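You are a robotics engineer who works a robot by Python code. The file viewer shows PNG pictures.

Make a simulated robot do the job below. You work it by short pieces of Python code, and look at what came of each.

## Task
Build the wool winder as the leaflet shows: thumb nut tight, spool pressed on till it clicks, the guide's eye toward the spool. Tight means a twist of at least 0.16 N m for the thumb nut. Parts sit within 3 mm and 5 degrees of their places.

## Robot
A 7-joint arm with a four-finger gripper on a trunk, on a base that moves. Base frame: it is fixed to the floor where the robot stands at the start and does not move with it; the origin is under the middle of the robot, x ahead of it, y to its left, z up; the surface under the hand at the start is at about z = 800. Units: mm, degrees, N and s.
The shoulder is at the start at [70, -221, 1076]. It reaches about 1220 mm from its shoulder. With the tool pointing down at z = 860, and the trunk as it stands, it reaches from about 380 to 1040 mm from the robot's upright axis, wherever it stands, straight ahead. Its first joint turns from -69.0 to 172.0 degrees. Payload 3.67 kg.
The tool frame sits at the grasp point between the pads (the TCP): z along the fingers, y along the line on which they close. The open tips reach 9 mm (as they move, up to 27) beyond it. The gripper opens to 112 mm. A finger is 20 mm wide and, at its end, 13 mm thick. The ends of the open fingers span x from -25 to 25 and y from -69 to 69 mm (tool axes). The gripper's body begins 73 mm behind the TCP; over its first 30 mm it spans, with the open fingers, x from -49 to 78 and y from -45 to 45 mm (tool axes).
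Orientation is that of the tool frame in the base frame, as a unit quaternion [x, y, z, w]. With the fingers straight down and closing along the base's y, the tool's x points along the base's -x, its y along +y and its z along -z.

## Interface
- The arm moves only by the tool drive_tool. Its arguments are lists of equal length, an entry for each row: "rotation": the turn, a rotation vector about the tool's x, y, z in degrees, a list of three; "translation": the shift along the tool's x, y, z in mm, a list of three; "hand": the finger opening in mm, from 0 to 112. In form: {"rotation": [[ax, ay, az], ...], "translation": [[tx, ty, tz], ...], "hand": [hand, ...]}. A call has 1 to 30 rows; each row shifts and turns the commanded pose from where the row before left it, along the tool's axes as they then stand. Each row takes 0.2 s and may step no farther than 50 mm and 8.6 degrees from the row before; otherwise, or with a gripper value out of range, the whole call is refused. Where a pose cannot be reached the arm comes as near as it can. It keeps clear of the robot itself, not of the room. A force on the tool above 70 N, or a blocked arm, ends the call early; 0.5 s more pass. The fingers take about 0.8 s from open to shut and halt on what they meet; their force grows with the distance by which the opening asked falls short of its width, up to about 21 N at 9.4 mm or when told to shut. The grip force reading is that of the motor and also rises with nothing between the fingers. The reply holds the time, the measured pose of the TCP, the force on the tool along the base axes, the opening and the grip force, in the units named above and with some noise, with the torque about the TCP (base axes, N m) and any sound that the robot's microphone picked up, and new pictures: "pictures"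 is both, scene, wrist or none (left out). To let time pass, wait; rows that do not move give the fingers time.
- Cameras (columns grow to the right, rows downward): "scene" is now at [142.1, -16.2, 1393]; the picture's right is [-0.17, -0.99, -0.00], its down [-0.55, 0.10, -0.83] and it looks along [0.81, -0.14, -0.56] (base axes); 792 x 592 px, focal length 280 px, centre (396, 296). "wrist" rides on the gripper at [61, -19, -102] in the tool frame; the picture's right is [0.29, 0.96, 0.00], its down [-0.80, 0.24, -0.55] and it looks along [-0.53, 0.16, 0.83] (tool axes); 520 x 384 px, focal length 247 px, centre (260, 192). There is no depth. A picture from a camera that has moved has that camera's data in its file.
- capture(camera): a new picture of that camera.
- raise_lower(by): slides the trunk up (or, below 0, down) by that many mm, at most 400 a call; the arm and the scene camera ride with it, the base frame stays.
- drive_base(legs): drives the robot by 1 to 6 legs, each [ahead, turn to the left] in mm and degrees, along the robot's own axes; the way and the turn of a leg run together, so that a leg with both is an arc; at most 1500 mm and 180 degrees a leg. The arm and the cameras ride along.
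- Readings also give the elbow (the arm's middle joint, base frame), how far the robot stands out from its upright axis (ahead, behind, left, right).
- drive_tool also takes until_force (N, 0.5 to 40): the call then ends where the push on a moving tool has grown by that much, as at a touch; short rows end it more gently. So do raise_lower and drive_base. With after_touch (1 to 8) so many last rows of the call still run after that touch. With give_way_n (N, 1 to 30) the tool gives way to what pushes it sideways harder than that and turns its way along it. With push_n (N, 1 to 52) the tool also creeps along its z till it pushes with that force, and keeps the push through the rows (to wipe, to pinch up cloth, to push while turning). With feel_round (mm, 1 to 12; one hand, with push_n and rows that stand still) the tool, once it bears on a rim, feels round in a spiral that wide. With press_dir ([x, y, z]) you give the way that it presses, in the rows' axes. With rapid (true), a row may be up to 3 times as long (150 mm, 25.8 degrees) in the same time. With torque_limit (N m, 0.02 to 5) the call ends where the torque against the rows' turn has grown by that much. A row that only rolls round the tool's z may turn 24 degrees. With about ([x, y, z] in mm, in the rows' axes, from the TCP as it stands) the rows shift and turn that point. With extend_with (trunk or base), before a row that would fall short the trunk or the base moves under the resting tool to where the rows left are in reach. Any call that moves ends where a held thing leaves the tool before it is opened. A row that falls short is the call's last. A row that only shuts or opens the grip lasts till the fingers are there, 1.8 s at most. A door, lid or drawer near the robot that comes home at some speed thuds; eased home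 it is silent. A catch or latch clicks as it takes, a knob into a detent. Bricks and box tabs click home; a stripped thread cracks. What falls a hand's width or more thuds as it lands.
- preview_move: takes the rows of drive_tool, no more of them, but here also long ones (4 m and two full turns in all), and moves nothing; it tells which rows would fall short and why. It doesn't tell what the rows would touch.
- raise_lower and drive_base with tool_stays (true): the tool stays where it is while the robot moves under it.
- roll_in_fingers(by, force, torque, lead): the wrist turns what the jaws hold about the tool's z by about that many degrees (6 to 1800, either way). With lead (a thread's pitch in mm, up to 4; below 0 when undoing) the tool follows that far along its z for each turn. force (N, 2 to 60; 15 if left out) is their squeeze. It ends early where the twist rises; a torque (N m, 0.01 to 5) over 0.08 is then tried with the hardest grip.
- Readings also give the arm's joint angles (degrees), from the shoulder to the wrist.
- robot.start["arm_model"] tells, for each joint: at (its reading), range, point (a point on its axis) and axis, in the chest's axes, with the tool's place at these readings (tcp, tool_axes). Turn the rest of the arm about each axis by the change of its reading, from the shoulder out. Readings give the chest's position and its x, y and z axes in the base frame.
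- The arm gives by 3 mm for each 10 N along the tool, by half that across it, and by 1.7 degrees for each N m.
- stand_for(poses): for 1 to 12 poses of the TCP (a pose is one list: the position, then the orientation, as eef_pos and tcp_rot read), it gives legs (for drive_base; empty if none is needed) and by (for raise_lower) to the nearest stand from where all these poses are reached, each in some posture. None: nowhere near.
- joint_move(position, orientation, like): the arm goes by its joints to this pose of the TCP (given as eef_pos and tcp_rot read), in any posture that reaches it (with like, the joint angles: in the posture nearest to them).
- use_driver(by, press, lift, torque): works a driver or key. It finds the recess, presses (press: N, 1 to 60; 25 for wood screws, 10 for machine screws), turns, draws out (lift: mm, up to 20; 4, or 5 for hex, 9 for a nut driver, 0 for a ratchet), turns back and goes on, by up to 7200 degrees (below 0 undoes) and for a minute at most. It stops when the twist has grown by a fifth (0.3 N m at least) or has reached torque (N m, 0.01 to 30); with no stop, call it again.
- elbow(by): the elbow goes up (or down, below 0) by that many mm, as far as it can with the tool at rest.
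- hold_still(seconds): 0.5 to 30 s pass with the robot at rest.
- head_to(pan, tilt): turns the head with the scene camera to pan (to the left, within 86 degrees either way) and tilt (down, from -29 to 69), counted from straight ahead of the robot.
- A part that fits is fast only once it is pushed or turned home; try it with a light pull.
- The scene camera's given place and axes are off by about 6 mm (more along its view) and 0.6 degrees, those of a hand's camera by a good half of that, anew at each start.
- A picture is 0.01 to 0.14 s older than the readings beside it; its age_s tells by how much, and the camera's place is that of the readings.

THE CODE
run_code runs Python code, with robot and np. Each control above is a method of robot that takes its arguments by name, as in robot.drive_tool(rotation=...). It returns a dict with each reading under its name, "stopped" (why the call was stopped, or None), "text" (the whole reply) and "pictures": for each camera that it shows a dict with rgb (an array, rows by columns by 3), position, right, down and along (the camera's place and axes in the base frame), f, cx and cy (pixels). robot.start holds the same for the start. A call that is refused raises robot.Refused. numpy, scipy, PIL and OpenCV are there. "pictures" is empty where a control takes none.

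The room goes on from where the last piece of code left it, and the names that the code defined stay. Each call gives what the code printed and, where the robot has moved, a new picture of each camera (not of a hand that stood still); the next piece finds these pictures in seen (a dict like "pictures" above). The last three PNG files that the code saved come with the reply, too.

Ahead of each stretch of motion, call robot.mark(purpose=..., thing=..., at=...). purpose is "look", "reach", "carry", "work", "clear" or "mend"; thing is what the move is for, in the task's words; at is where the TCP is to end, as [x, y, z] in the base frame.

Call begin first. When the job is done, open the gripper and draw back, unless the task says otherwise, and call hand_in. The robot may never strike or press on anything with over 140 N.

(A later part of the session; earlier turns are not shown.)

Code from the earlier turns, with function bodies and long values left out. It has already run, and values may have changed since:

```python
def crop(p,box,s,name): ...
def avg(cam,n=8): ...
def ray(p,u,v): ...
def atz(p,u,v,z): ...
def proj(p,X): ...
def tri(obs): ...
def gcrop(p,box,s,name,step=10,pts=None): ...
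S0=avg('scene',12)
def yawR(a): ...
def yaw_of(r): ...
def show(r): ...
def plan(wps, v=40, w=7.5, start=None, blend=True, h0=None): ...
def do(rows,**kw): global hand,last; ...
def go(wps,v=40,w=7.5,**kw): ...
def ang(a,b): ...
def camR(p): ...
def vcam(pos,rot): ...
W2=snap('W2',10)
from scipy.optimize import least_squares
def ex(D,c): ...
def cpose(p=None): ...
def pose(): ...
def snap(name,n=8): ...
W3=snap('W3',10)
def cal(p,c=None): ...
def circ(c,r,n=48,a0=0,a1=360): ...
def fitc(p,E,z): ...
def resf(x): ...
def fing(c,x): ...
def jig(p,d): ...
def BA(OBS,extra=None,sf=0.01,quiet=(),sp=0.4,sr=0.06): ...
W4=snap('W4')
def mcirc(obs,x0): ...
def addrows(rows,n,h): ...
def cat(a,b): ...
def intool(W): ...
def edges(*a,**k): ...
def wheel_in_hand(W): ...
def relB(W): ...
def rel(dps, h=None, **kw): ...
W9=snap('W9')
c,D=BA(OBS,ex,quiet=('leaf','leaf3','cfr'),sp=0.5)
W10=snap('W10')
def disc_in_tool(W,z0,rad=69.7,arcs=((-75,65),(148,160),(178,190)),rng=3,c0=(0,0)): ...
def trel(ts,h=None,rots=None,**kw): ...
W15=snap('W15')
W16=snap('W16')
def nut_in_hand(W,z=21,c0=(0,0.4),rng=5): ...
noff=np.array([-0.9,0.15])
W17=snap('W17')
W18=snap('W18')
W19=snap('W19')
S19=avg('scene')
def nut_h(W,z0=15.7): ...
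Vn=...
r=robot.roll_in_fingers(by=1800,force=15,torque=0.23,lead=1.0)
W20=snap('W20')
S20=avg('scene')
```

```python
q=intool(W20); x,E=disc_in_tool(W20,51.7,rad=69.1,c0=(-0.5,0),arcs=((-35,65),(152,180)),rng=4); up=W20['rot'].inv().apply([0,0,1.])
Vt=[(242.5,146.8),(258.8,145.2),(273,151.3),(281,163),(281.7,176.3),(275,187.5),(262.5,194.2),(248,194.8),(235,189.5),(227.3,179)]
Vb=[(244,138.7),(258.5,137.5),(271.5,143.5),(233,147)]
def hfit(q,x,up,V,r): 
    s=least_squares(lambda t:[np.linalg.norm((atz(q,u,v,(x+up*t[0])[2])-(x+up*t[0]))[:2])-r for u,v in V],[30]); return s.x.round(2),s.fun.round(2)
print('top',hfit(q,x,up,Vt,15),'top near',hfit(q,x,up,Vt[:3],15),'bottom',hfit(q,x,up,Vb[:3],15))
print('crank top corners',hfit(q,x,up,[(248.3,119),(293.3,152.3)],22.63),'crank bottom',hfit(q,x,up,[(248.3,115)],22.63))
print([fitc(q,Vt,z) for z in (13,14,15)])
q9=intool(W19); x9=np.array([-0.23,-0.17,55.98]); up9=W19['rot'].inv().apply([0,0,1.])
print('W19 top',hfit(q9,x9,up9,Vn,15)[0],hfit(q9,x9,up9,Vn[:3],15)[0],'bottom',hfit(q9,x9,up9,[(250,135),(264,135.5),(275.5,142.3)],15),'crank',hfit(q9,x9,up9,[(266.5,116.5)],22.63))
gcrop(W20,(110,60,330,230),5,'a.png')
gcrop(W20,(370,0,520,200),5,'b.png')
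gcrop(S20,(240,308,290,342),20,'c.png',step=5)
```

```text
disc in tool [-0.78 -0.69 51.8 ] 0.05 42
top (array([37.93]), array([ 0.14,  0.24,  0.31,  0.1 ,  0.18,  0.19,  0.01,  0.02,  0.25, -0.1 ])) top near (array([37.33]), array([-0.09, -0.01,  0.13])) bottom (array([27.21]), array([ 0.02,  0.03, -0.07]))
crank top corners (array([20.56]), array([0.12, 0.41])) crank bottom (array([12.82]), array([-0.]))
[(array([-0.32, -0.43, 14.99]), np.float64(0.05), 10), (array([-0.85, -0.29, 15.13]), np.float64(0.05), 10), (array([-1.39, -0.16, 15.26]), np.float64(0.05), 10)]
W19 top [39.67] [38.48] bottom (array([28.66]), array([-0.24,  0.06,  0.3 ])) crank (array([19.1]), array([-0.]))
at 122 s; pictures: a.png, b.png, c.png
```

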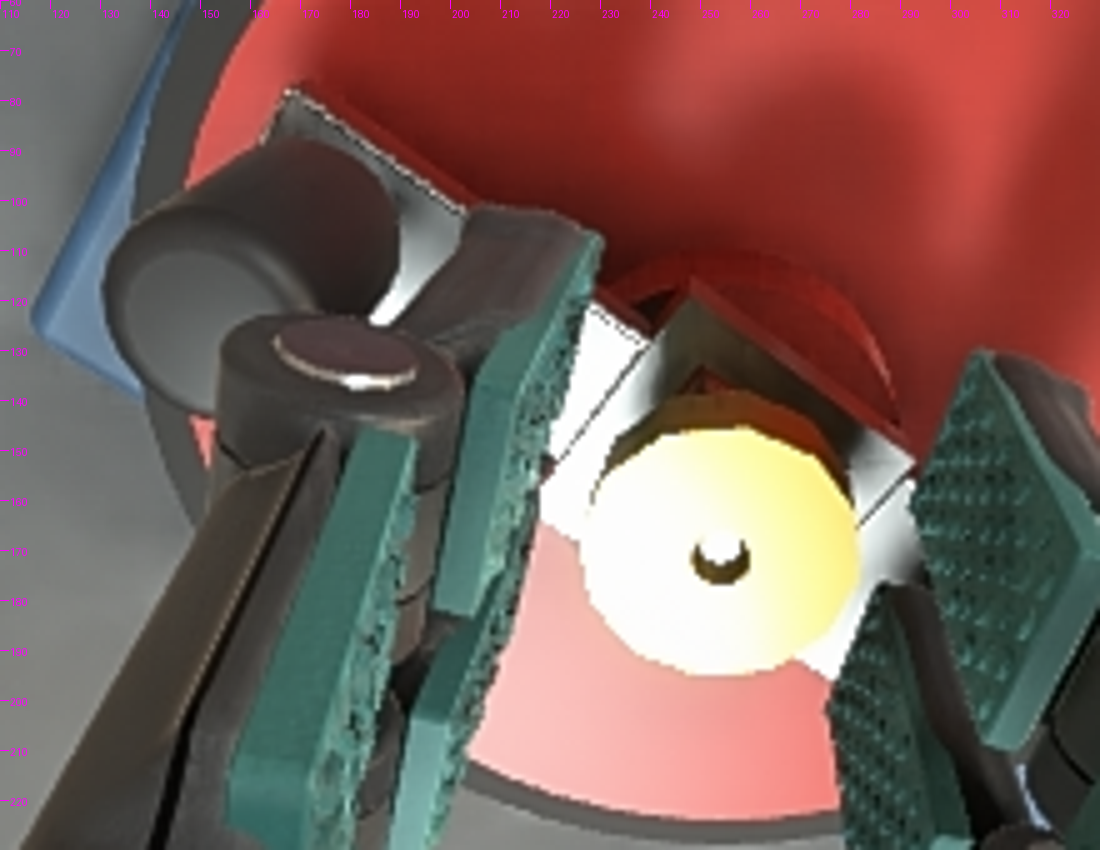

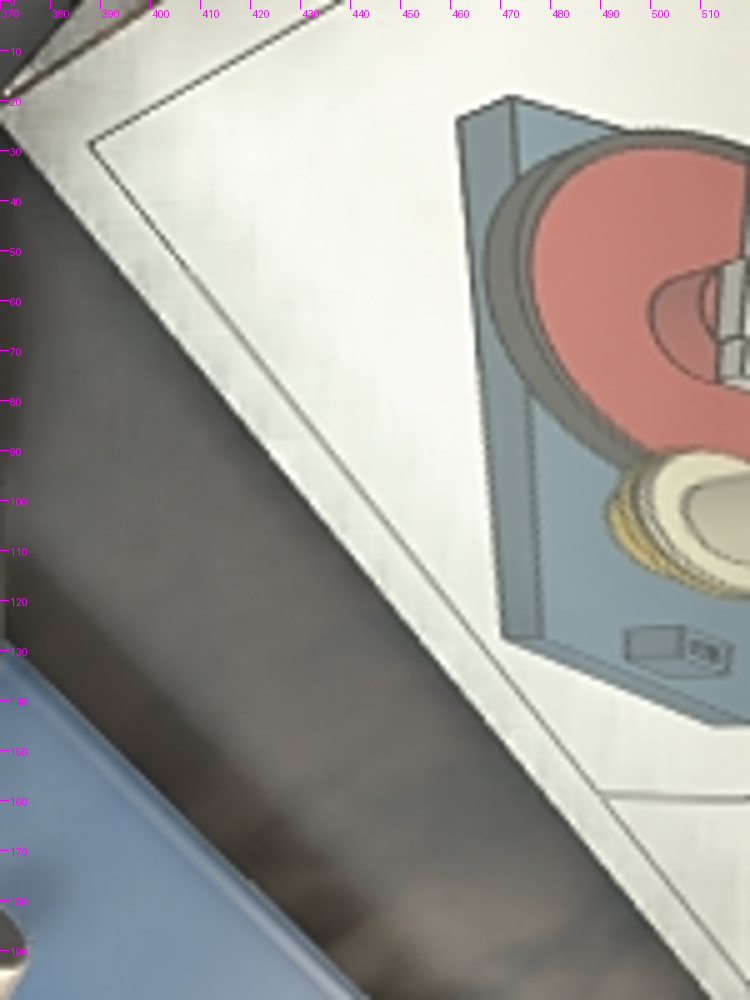

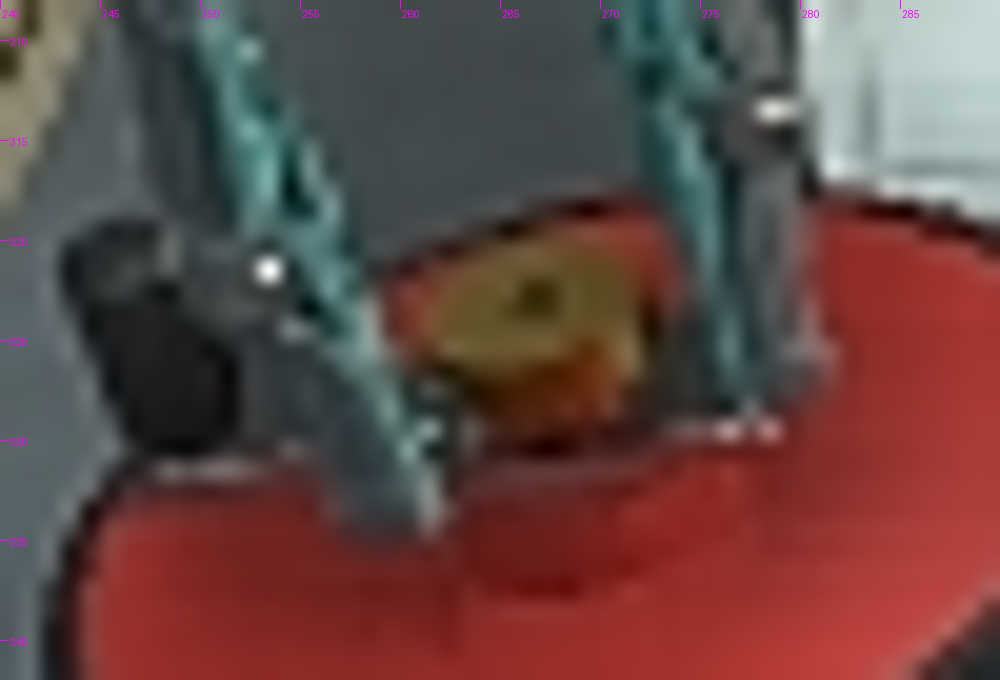

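```python
Y=np.array([763.4,-395.1])
for W in (W3,W15,W16):
    p=cal(W)
    best=[]
    for z in (822,824,826,828):
        E=edges(p,[*Y,z],35,n=72,rng=5); best.append((z,fitc(p,E,z)))
    print(best)
p=cal(W15)
pts=np.r_[proj(p,circ([*Y,851],10,24)),proj(p,circ([*Y,849],12,24)),proj(p,circ([*Y,825],12,24)),proj(p,circ([*Y,825],35,48))]
gcrop(W15,(0,25,170,180),6,'a.png',pts=pts)
p=cal(W20); gcrop(W20,(380,225,440,285),12,'b.png',step=5,pts=proj(p,[D['sock']]))
p=cal(W3)
print([atz(p,*uv,818).round(1) for uv in[(13.4,125.2),(48.3,138),(47.8,162.7)]],[atz(p,*uv,804).round(1) for uv in[(29.5,119.3),(61,131.3),(60,154.5)]])
print(tri([(cal(S0),470.8,295.5),(p,3,210.5)]))
```

```text
[(822, (array([ 764.28, -395.88,   38.28]), np.float64(0.12), 48)), (824, (array([ 763.23, -394.95,   38.03]), np.float64(0.11), 42)), (826, (array([ 762.94, -393.68,   36.79]), np.float64(0.18), 26)), (828, (array([ 761.21, -392.55,   36.97]), np.float64(0.11), 25))]
[(822, (array([ 764.  , -394.1 ,   38.07]), np.float64(0.17), 32)), (824, (array([ 763.25, -395.05,   37.8 ]), np.float64(0.1), 46)), (826, (array([ 762.29, -395.85,   37.19]), np.float64(0.11), 42)), (828, (array([ 761.13, -396.87,   36.77]), np.float64(0.11), 48))]
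[(822, (array([ 767.89, -375.02,   18.21]), np.float64(0.08), 5)), (824, (array([ 761.84, -395.16,   37.06]), np.float64(0.07), 13)), (826, (array([ 760.34, -397.52,   37.51]), np.float64(0.1), 16)), (828, (array([ 758.66, -397.17,   35.54]), np.float64(0.04), 16))]
[array([ 817.7, -419.9,  818. ]), array([ 815.2, -395.5,  818. ]), array([ 839.7, -393.4,  818. ])] [array([ 816.5, -418.5,  804. ]), array([ 814.2, -394.9,  804. ]), array([ 838. , -392.7,  804. ])]
(array([ 771.55515995, -345.63970473,  926.93591204]), [array([ 0.1, -0.2]), array([ 1.5, -0.7])])
at 122 s; pictures: a.png, b.png
```

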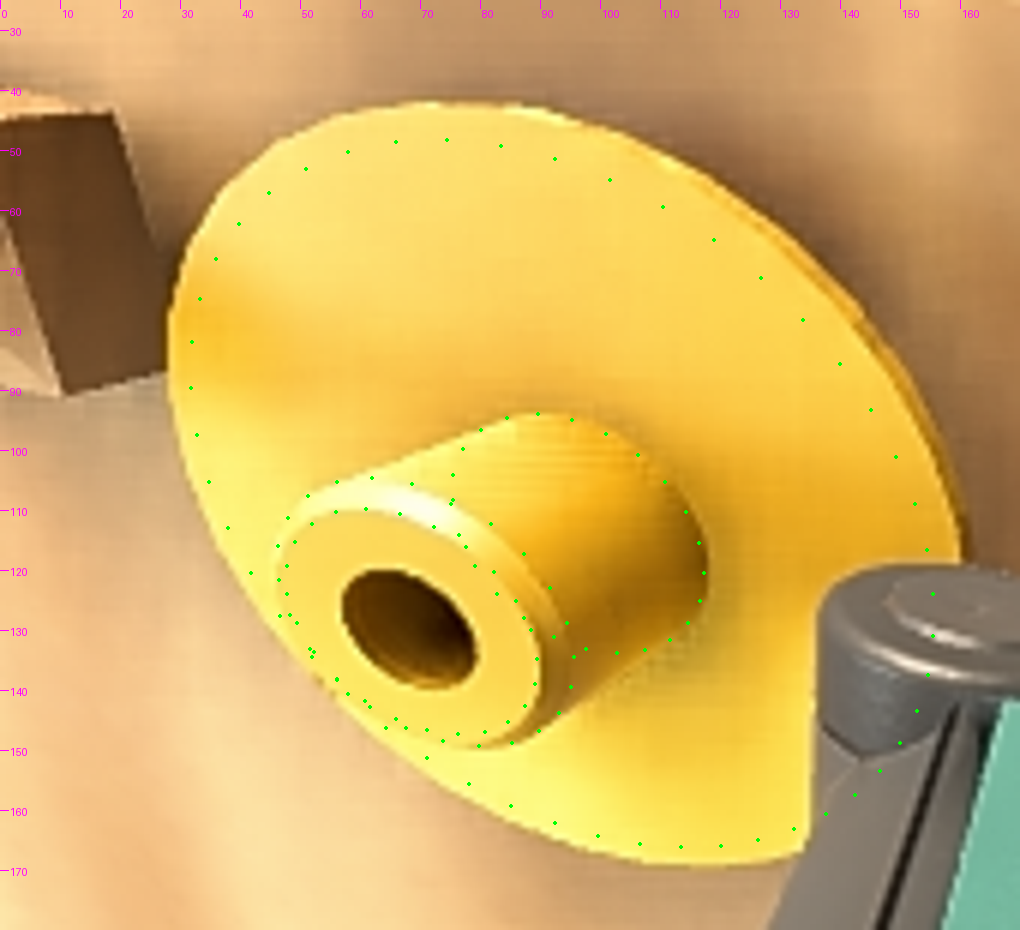

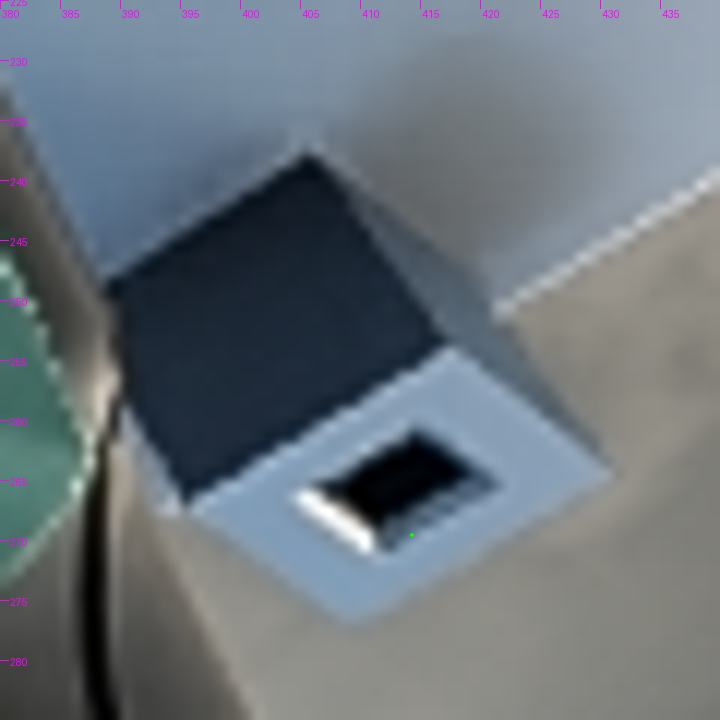

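```python
hand=40.0
robot.mark(purpose='reach',thing='yellow spindle',at=[763.3,-395,858])
pp,rr=pose()
rows=plan([((pp[0],pp[1],915),rr,40),((800,205,950),yawR(199),42),((740,0,975),yawR(192),42),((730,-200,975),yawR(185),42),((755,-370,945),yawR(180),42),((762,-395,915),yawR(180),42),((763,-395,892),yawR(180),42)],v=42)
print(len(rows['hand']),robot.preview_move(**rows)['text'])
r=do(rows); print(r['text']); W21=snap('W21')
q=intool(W21); z=W21['pos'][2]-851; c0=W21['rot'].inv().apply(np.r_[Y,851]-W21['pos']); E=edges(q,c0,5.3,n=36,rng=5); print(c0,fitc(q,E,z))
gcrop(W21,(170,0,370,230),4,'a.png',pts=E)
S21=avg('scene'); gcrop(S21,(225,290,355,370),8,'b.png')
```

```text
19 every row is in reach
t 127.3 pos [765.5, -393.8, 893.2] ypr [-179.54   -0.23    0.  ] F [0.4, 1.0, -0.5] T [-0.03, 0.05, -0.02] w 43.2 ff 0.1 stop None
time: 127.3
eef_pos: [765.5, -393.8, 893.2]
tcp_rot: [1.0, 0.004, 0.002, 0.0]
contact_force: [0.4, 1.0, -0.5]
wrist_torque: [-0.03, 0.05, -0.02]
grip_width: 43.2
finger_force: 0.1
joint angles: [130.0, 48.8, 36.3, 97.2, -66.0, -67.6, -149.0]
elbow: [363.0, -597.6, 1286.1]
joints allow a turn about the tool's z of: [360.0, -20.0]
trunk travel left (down, up): [-525.0, 315.0]
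robot x, y, heading: [-2.2, 0.3, -0.1]
stands out: [853.0, 280.0, 300.0, 698.0]
chest position: [-0.7, -0.0, 1076.4]
chest axes: [[1.0, 0.0, -0.0003], [0.0, 1.0, 0.0006], [0.0003, -0.0006, 1.0]]
head pan, tilt: [-9.9, 34.2]
W21 cam-derived pose [ 766.8 -395.3  892.6] [-179.67   -0.1     0.04]
[-3.47066802 -0.15610122 41.56792972] (array([-2.36,  1.29,  5.31]), np.float64(0.07), 36)
at 127 s; pictures: scene, wrist, a.png, b.png
```

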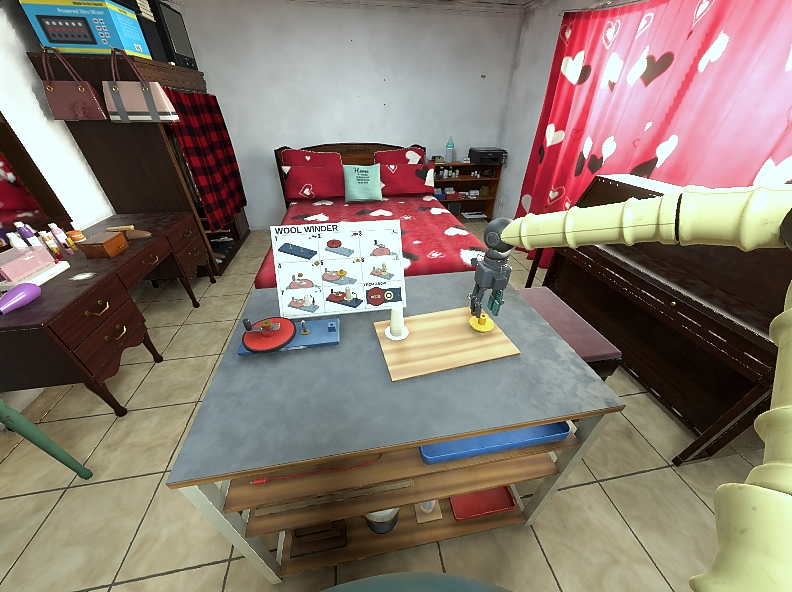

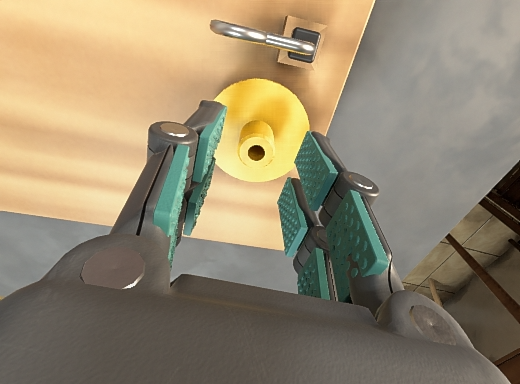

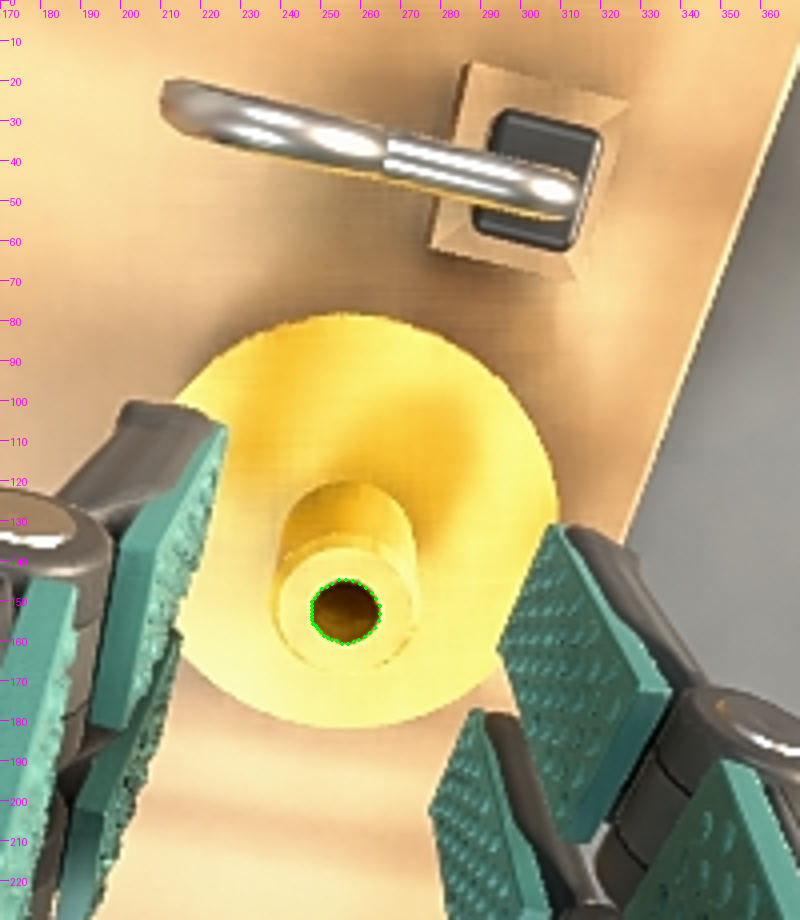

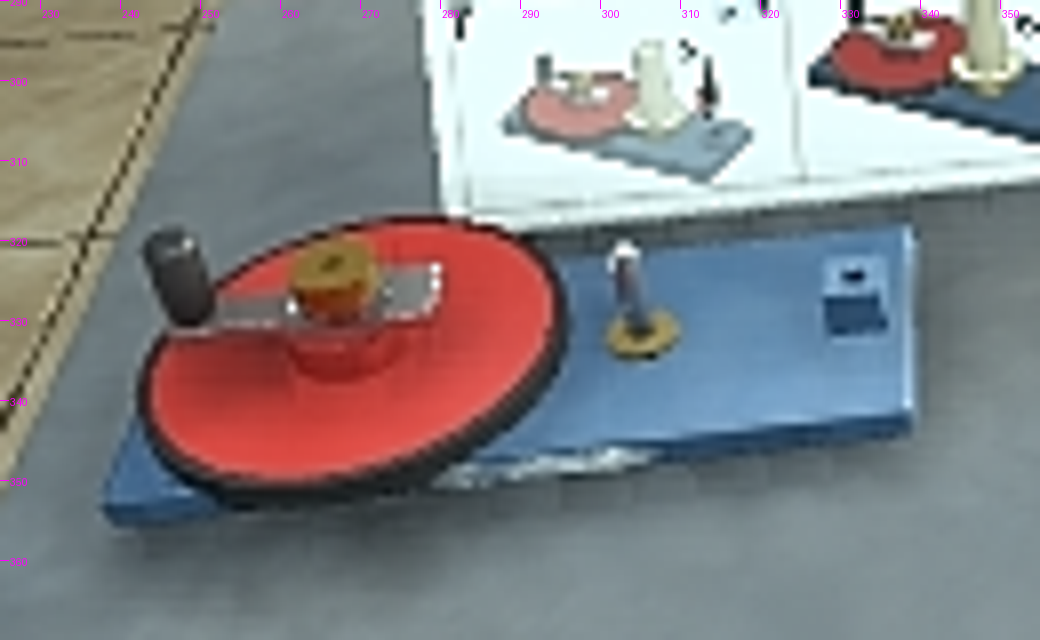

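```python
print([atz(cal(S0),478,294.5,z).round(1) for z in (885,890,895)])
r=trel([(-1,0.6,8),(-0.7,0.5,13),(0,0,9),(0,0,4),(0,0,0)],h=[42,42,40,38,8])
W22=snap('W22')
def spin_in_hand(W,z):
    q=intool(W); E=edges(q,[-0.7,0.2,z],5.3,n=36,rng=5); a=fitc(q,E,z); print('bore',a); return a[0],E
a,E=spin_in_hand(W22,W22['pos'][2]-851)
x,E2=disc_in_tool(W22,W22['pos'][2]-824,rad=37.9,c0=a[:2],arcs=((-50,40),(150,185)),rng=4)
gcrop(W22,(170,60,350,240),5,'a.png',pts=np.r_[E,E2])
```

```text
[array([ 829. , -400.2,  885. ]), array([ 822.2, -396.4,  890. ]), array([ 815.4, -392.5,  895. ])]
t 128.9 pos [762.9, -396.6, 862.8] ypr [-179.54    0.11   -0.  ] F [0.1, -0.4, 1.5] T [-0.07, 0.05, 0.0] w 19.8 ff 21.3 stop None
W22 cam-derived pose [ 763.5 -397.6  859.9] [-179.72    0.14    0.03]
bore (array([-0.15,  0.13,  5.3 ]), np.float64(0.05), 36)
disc in tool [ 0.29 -0.11 36.49] 0.16 39
at 129 s; pictures: scene, wrist, a.png
```

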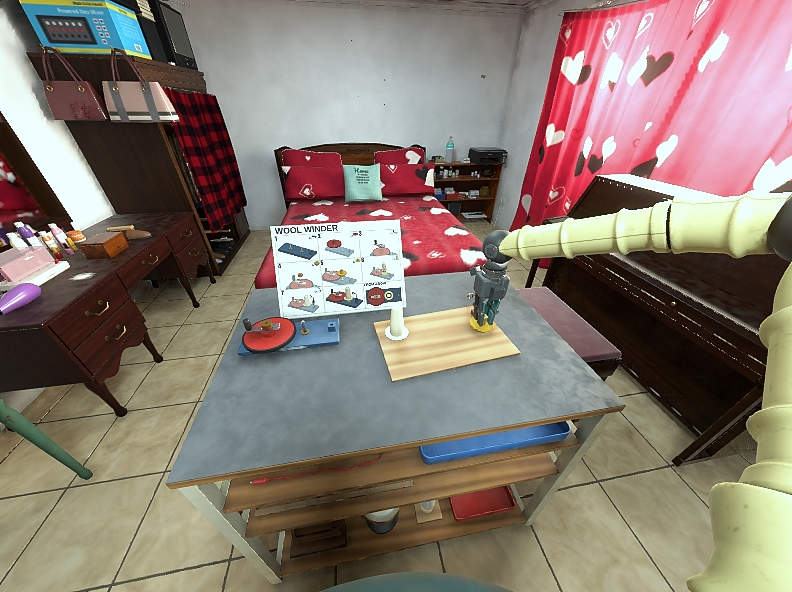

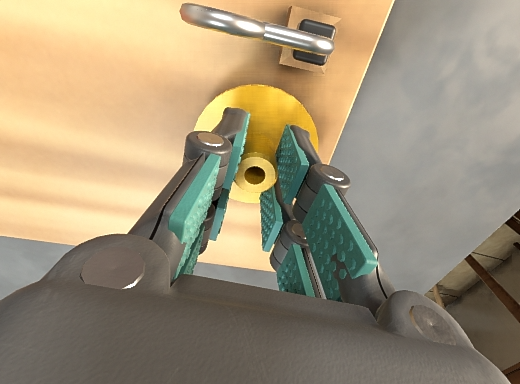

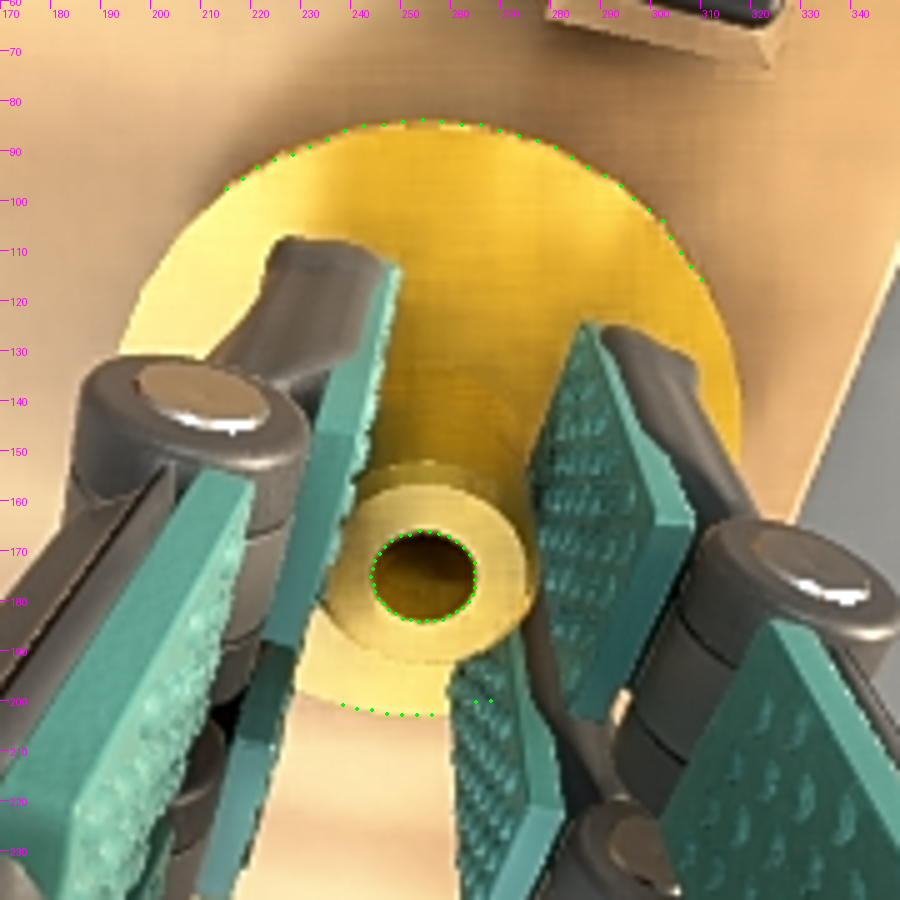

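```python
B=np.array([818.6,145.8])
robot.mark(purpose='carry',thing='yellow spindle',at=[818.6,145.8,874.5])
pp,rr=pose()
rows=plan([((pp[0]-2,pp[1],885),rr,8),((735,-330,950),yawR(175),8),((720,-180,980),yawR(163),8),((745,-20,980),yawR(150),8),((808,120,955),yawR(137),8),((B[0],B[1]-2,938),yawR(135),8),((*B,925),yawR(135),8)],v=42)
print(len(rows['hand']),robot.preview_move(**rows)['text'])
r=do(rows); W23=snap('W23')
a,E=spin_in_hand(W23,9)
x,E2=disc_in_tool(W23,36.4,rad=37.9,c0=a[:2],arcs=((-50,40),(150,175)),rng=4)
p=cal(W23)
gcrop(W23,(0,0,520,300),2.5,'a.png',step=20,pts=np.r_[proj(p,circ([819.2,246.2,827.3],69.1,60)),proj(p,[D['sock']]),proj(p,circ(D['Bw'],13,20))])
```

```text
17 every row is in reach
t 132.9 pos [818.5, 145.5, 924.0] ypr [135.08  -0.11  -0.04] F [-0.2, -0.6, -0.6] T [0.03, 0.0, -0.02] w 19.8 ff 21.2 stop None
W23 cam-derived pose [818.1 146.8 922.4] [134.88  -0.22   0.02]
bore (array([-0.17,  0.16,  5.33]), np.float64(0.04), 36)
disc in tool [ 0.47 -0.27 36.15] 0.13 38
at 133 s; pictures: scene, wrist, a.png
```

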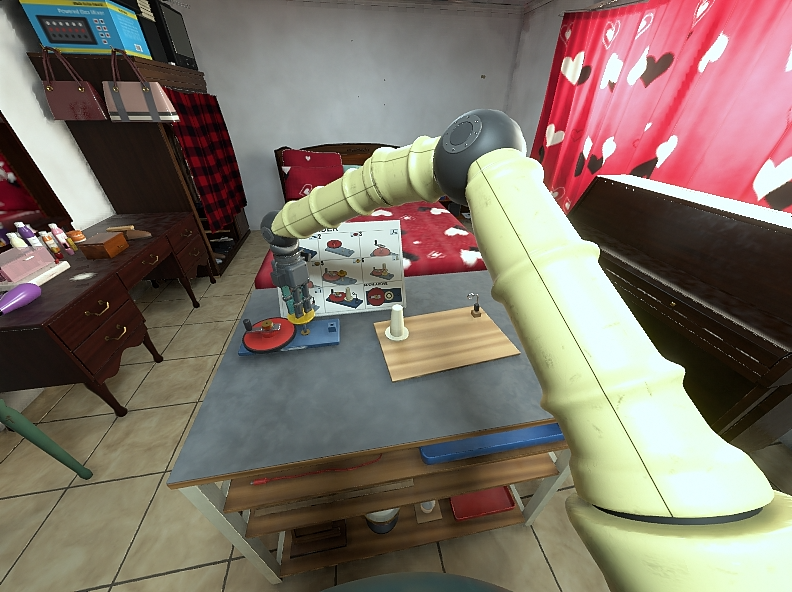

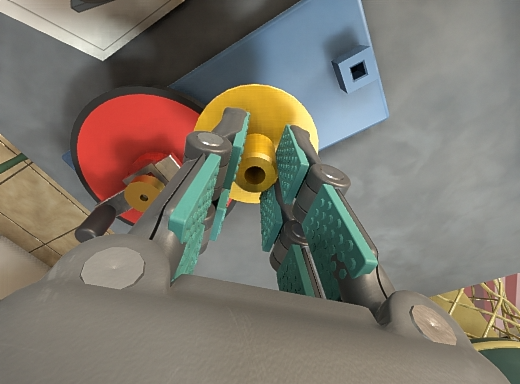

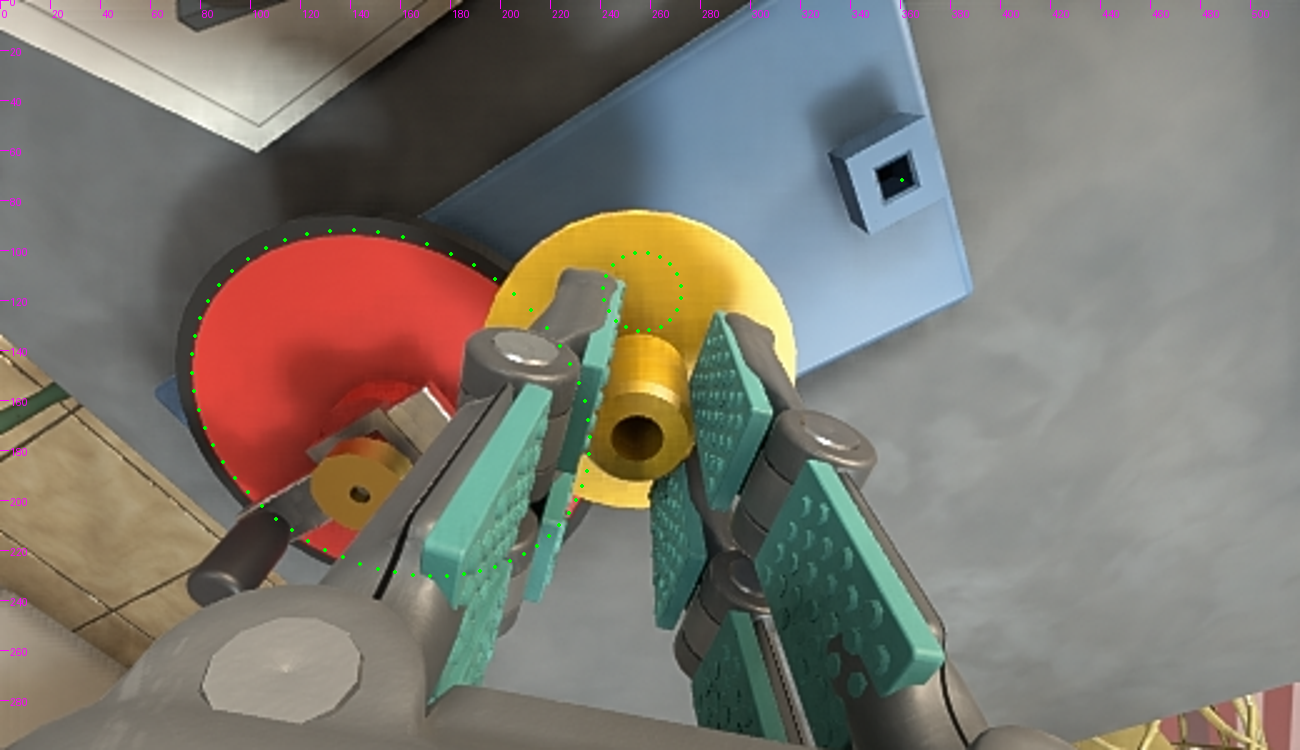

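```python
gcrop(W23,(325,38,385,100),15,'a.png',step=5)
gcrop(W23,(110,145,185,220),13,'b.png',step=5)
E=edges(p,[818.5,247,827.3],69.1,n=60,a0=-40,a1=85,rng=3); print([ (z,fitc(p,E,z)) for z in(826.5,827.3,828)])
```

```text
[(826.5, (array([817.21, 247.71,  69.92]), np.float64(0.07), 60)), (827.3, (array([817.43, 247.17,  69.64]), np.float64(0.07), 60)), (828, (array([817.63, 246.7 ,  69.39]), np.float64(0.07), 60))]
at 133 s; pictures: a.png, b.png
```

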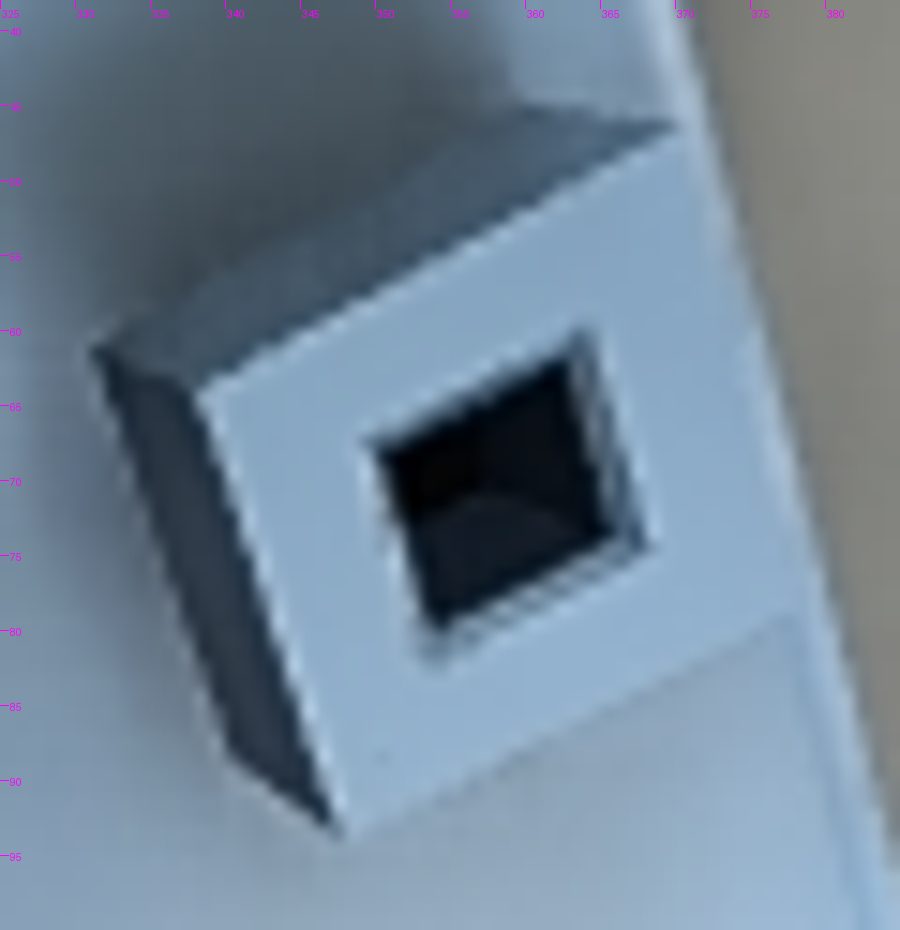

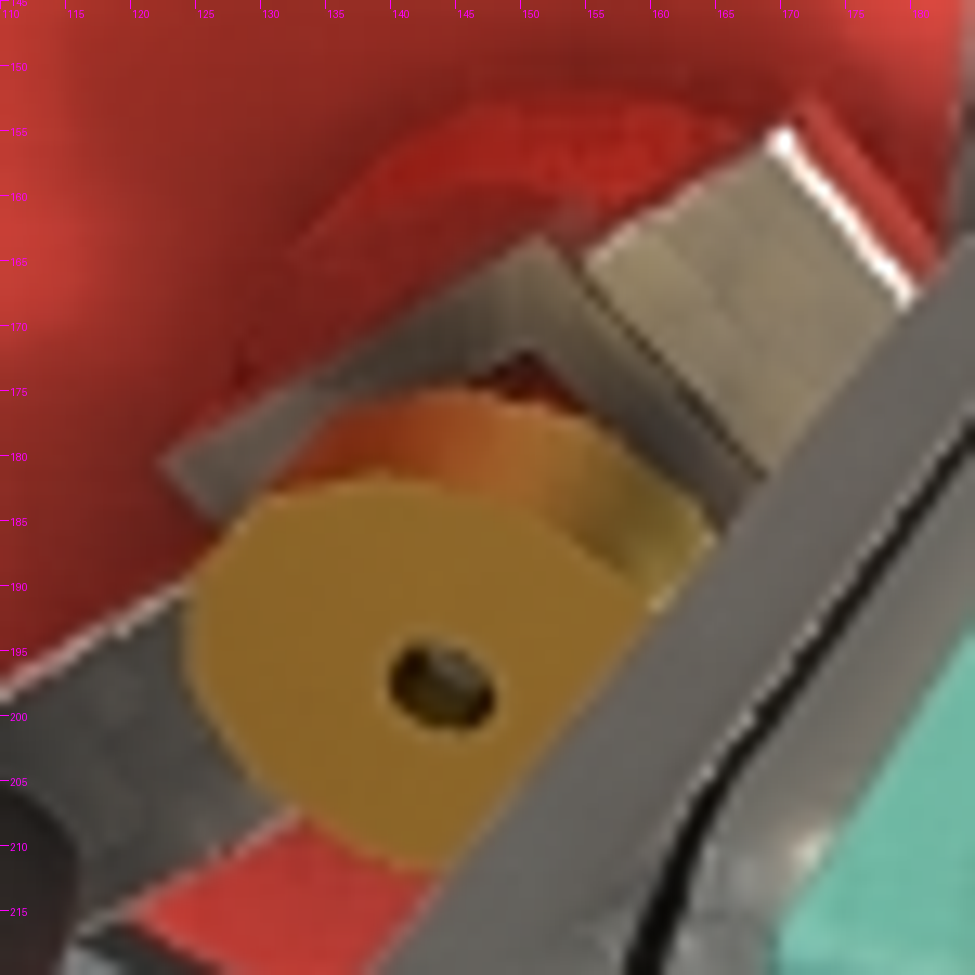

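```python
K23=[(338,63.6),(370.5,46.2),(377.8,78.7),(347.5,94.2)]
K2=[(203.5,146.3),(225.2,157.2),(215.2,174.3),(195.2,164.5)]
K20=[(417.6,253.4),(431.2,264.6),(409.3,277.4),(395.3,267.2)]
def sqfit(W,K,z):
    X=np.array([atz(cal(W),*uv,z) for uv in K]); a=[(ang(X[i],X[(i+1)%4])+45)%90-45 for i in range(4)]
    return X.mean(0).round(2),np.linalg.norm(X-np.roll(X,1,0),axis=1).mean().round(2),np.round(np.mean(a),2)
for z in (834,835,836,837): print(sqfit(W23,K23,z),sqfit(W2,K2,z),sqfit(W20,K20,z))
for z in (815,816,817): print(atz(p,330.8,61,z).round(1),atz(p,338,63.6,z+20).round(1))
for z in (863,864,865,866): print('nut',atz(p,144,197.8,z).round(1))
for z in (849,850): print('crank',atz(p,151.3,162.8,z).round(1),atz(p,122,180.5,z).round(1))
print(pose()[0])
```

```text
(array([817.71,  66.19, 834.  ]), np.float64(22.2), np.float64(-0.78)) (array([819.14,  66.05, 834.  ]), np.float64(22.52), np.float64(0.24)) (array([818.41,  65.44, 834.  ]), np.float64(22.54), np.float64(0.18))
(array([818.  ,  66.45, 835.  ]), np.float64(22.08), np.float64(-0.78)) (array([818.6 ,  65.98, 835.  ]), np.float64(22.42), np.float64(0.24)) (array([818.76,  66.95, 835.  ]), np.float64(22.39), np.float64(0.18))
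(array([818.28,  66.71, 836.  ]), np.float64(21.96), np.float64(-0.78)) (array([818.06,  65.92, 836.  ]), np.float64(22.31), np.float64(0.24)) (array([819.11,  68.46, 836.  ]), np.float64(22.23), np.float64(0.18))
(array([818.57,  66.97, 837.  ]), np.float64(21.84), np.float64(-0.78)) (array([817.52,  65.85, 837.  ]), np.float64(22.21), np.float64(0.24)) (array([819.46,  69.97, 837.  ]), np.float64(22.08), np.float64(0.18))
[829.   77.5 815. ] [829.2  77.3 835. ]
[829.2  77.7 816. ] [829.5  77.5 836. ]
[829.4  77.8 817. ] [829.7  77.7 837. ]
nut [817.2 248.  863. ]
nut [817.6 247.2 864. ]
nut [817.9 246.3 865. ]
nut [818.3 245.5 866. ]
crank [835.  231.2 849. ] [834.1 263.4 849. ]
crank [835.3 230.5 850. ] [834.3 262.5 850. ]
[818.07775359 146.75553367 922.39950799]
at 133 s; pictures: none, as the robot has not moved
```

```python
r=rel([(0,-0.1,-4)]+[(0,0,-3)]*3+[(0,0,-5)]*6+[(0,0,-2.5)]*4,until_force=6); print(r['text'][-200:])
W24=snap('W24'); a,E=spin_in_hand(W24,9)
S24=avg('scene'); gcrop(S24,(255,295,355,360),10,'b.png')
```

```text
t 136.0 pos [818.8, 146.1, 873.6] ypr [135.08   0.09  -0.21] F [-2.5, -2.8, 1.8] T [-0.11, 0.11, 0.04] w 19.8 ff 20.8 stop None
[-2.2, 0.3, -0.1]
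stands out: [900.0, 280.0, 300.0, 300.0]
chest position: [0.4, 0.0, 1078.5]
chest axes: [[1.0, 0.0, 0.0001], [0.0, 1.0, 0.0003], [-0.0001, -0.0003, 1.0]]
head pan, tilt: [-9.9, 34.2]
W24 cam-derived pose [819.1 144.5 873.1] [135.08  -0.03  -0.3 ]
bore (array([-0.14,  0.16,  5.31]), np.float64(0.05), 36)
at 136 s; pictures: scene, wrist, b.png
```

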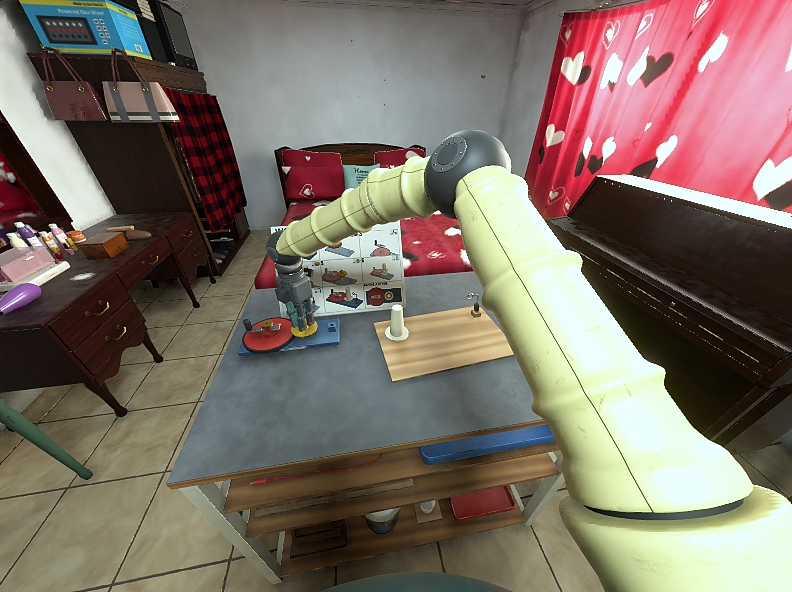

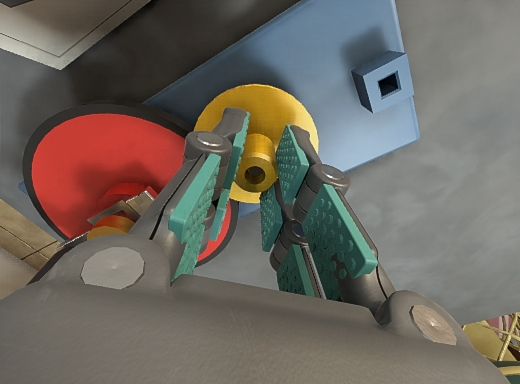

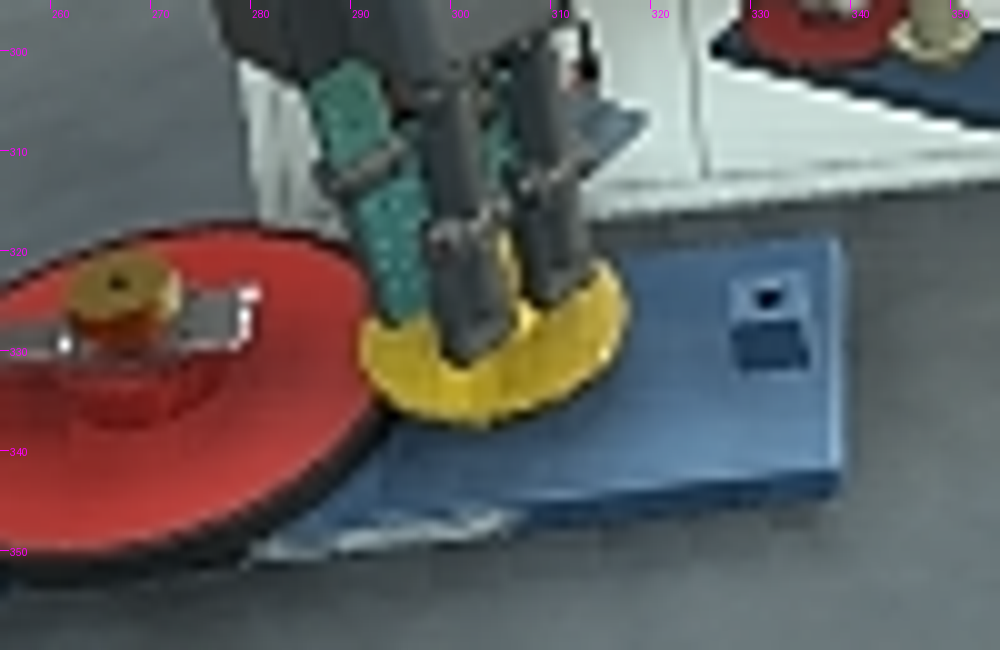

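```python
p=cal(W24); E=edges(p,[818.5,246,827.3],69.3,n=60,a0=-40,a1=85,rng=4); print([ (z,fitc(p,E,z)) for z in(826.5,827.3,828)])
o=[]
for W,a0,a1 in((W9,40,210),(W10,90,230),(W4,150,230)):
    p=cal(W); E=edges(p,[782,-129,808],36,n=50,a0=a0,a1=a1,rng=4); print(fitc(p,E,808)); o.append((p,E))
print(mcirc(o,[782,-129,808,36]))
SP=np.array([781.6,-128.7])
p=cal(W9); gcrop(W9,(310,0,520,140),5,'a.png',pts=np.r_[proj(p,circ([*SP,808],20,36)),proj(p,circ([*SP,822],20,36)),proj(p,circ([*SP,902],15,36))])
p=cal(S24); gcrop(S24,(375,295,420,345),16,'b.png',step=5,pts=np.r_[proj(p,circ([*SP,808],36,36)),proj(p,circ([*SP,902],15,24))])
```

```text
[(826.5, (array([817.64, 245.4 ,  69.66]), np.float64(0.09), 56)), (827.3, (array([817.94, 244.69,  69.29]), np.float64(0.08), 56)), (828, (array([818.2 , 244.06,  68.96]), np.float64(0.08), 56))]
(array([ 782.23, -128.75,   36.  ]), np.float64(0.06), 33)
(array([ 780.76, -128.77,   35.89]), np.float64(0.05), 43)
(array([ 782.43, -127.3 ,   37.19]), np.float64(0.19), 41)
(array([ 780.35, -128.41,  808.84,   35.54]), np.float64(0.17), 117)
at 136 s; pictures: a.png, b.png
```

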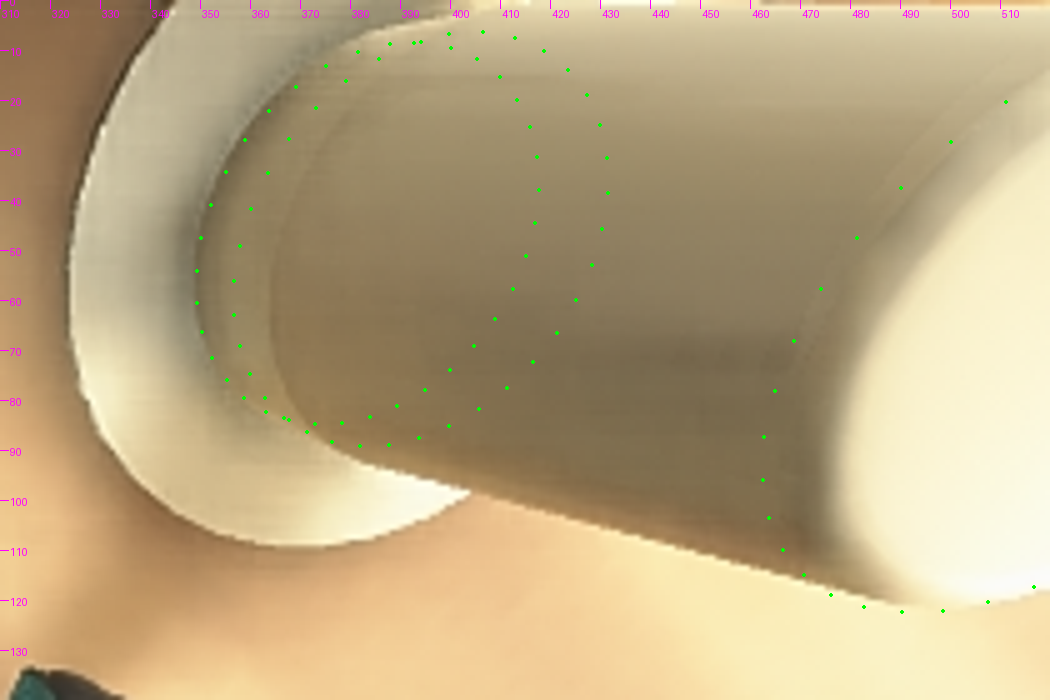

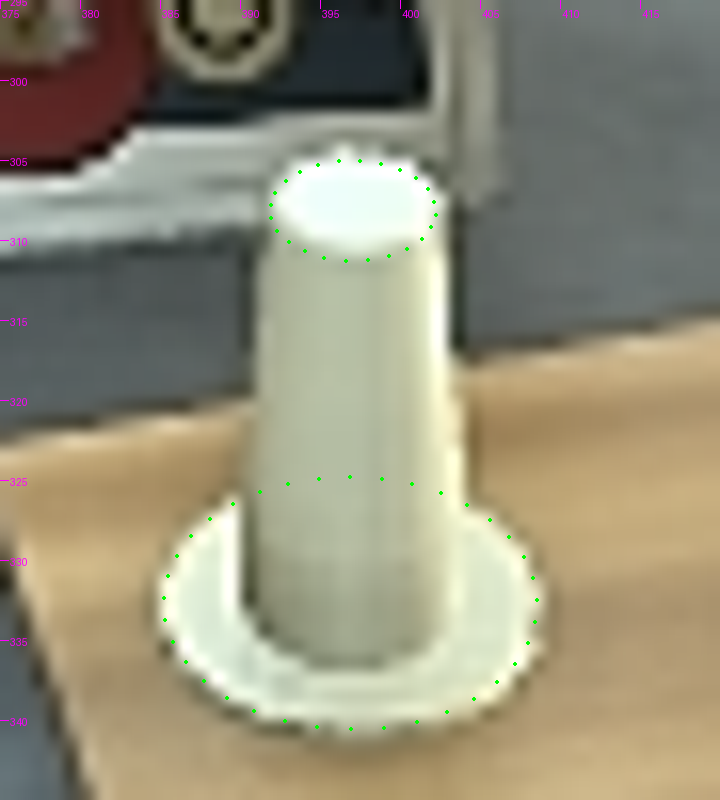

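```python
SP=np.array([781.3,-128.6])
robot.mark(purpose='clear',thing='yellow spindle',at=[818.5,145,905])
trel([(0,0,0)],h=40)
robot.mark(purpose='reach',thing='spool',at=[781.3,-128.6,887])
pp,rr=pose()
rows=plan([((pp[0],pp[1],905),yawR(134),42),((808,90,955),yawR(128),56),((785,-90,968),yawR(112),56),((*SP,945),yawR(110),56)],v=40)
print(len(rows['hand']),robot.preview_move(**rows)['text'])
r=do(rows); W25=snap('W25')
p=cal(W25)
gcrop(W25,(180,60,340,220),6,'a.png',pts=np.r_[proj(p,circ([*SP,808],36,36)),proj(p,circ([*SP,904],13,24))])
S25=avg('scene'); gcrop(S25,(235,300,355,365),9,'b.png')
```

```text
t 137.3 pos [819.1, 145.7, 873.4] ypr [135.08   0.09  -0.21] F [0.6, 0.0, -0.7] T [-0.01, -0.01, 0.02] w 40.5 ff 0.0 stop None
10 every row is in reach
t 139.8 pos [778.0, -125.0, 942.2] ypr [109.79  -0.39   0.15] F [-0.3, 0.8, -0.5] T [-0.04, -0.02, 0.01] w 55.6 ff 0.0 stop None
W25 cam-derived pose [ 778.7 -126.8  941. ] [109.78  -0.38   0.11]
at 140 s; pictures: scene, wrist, a.png, b.png
```

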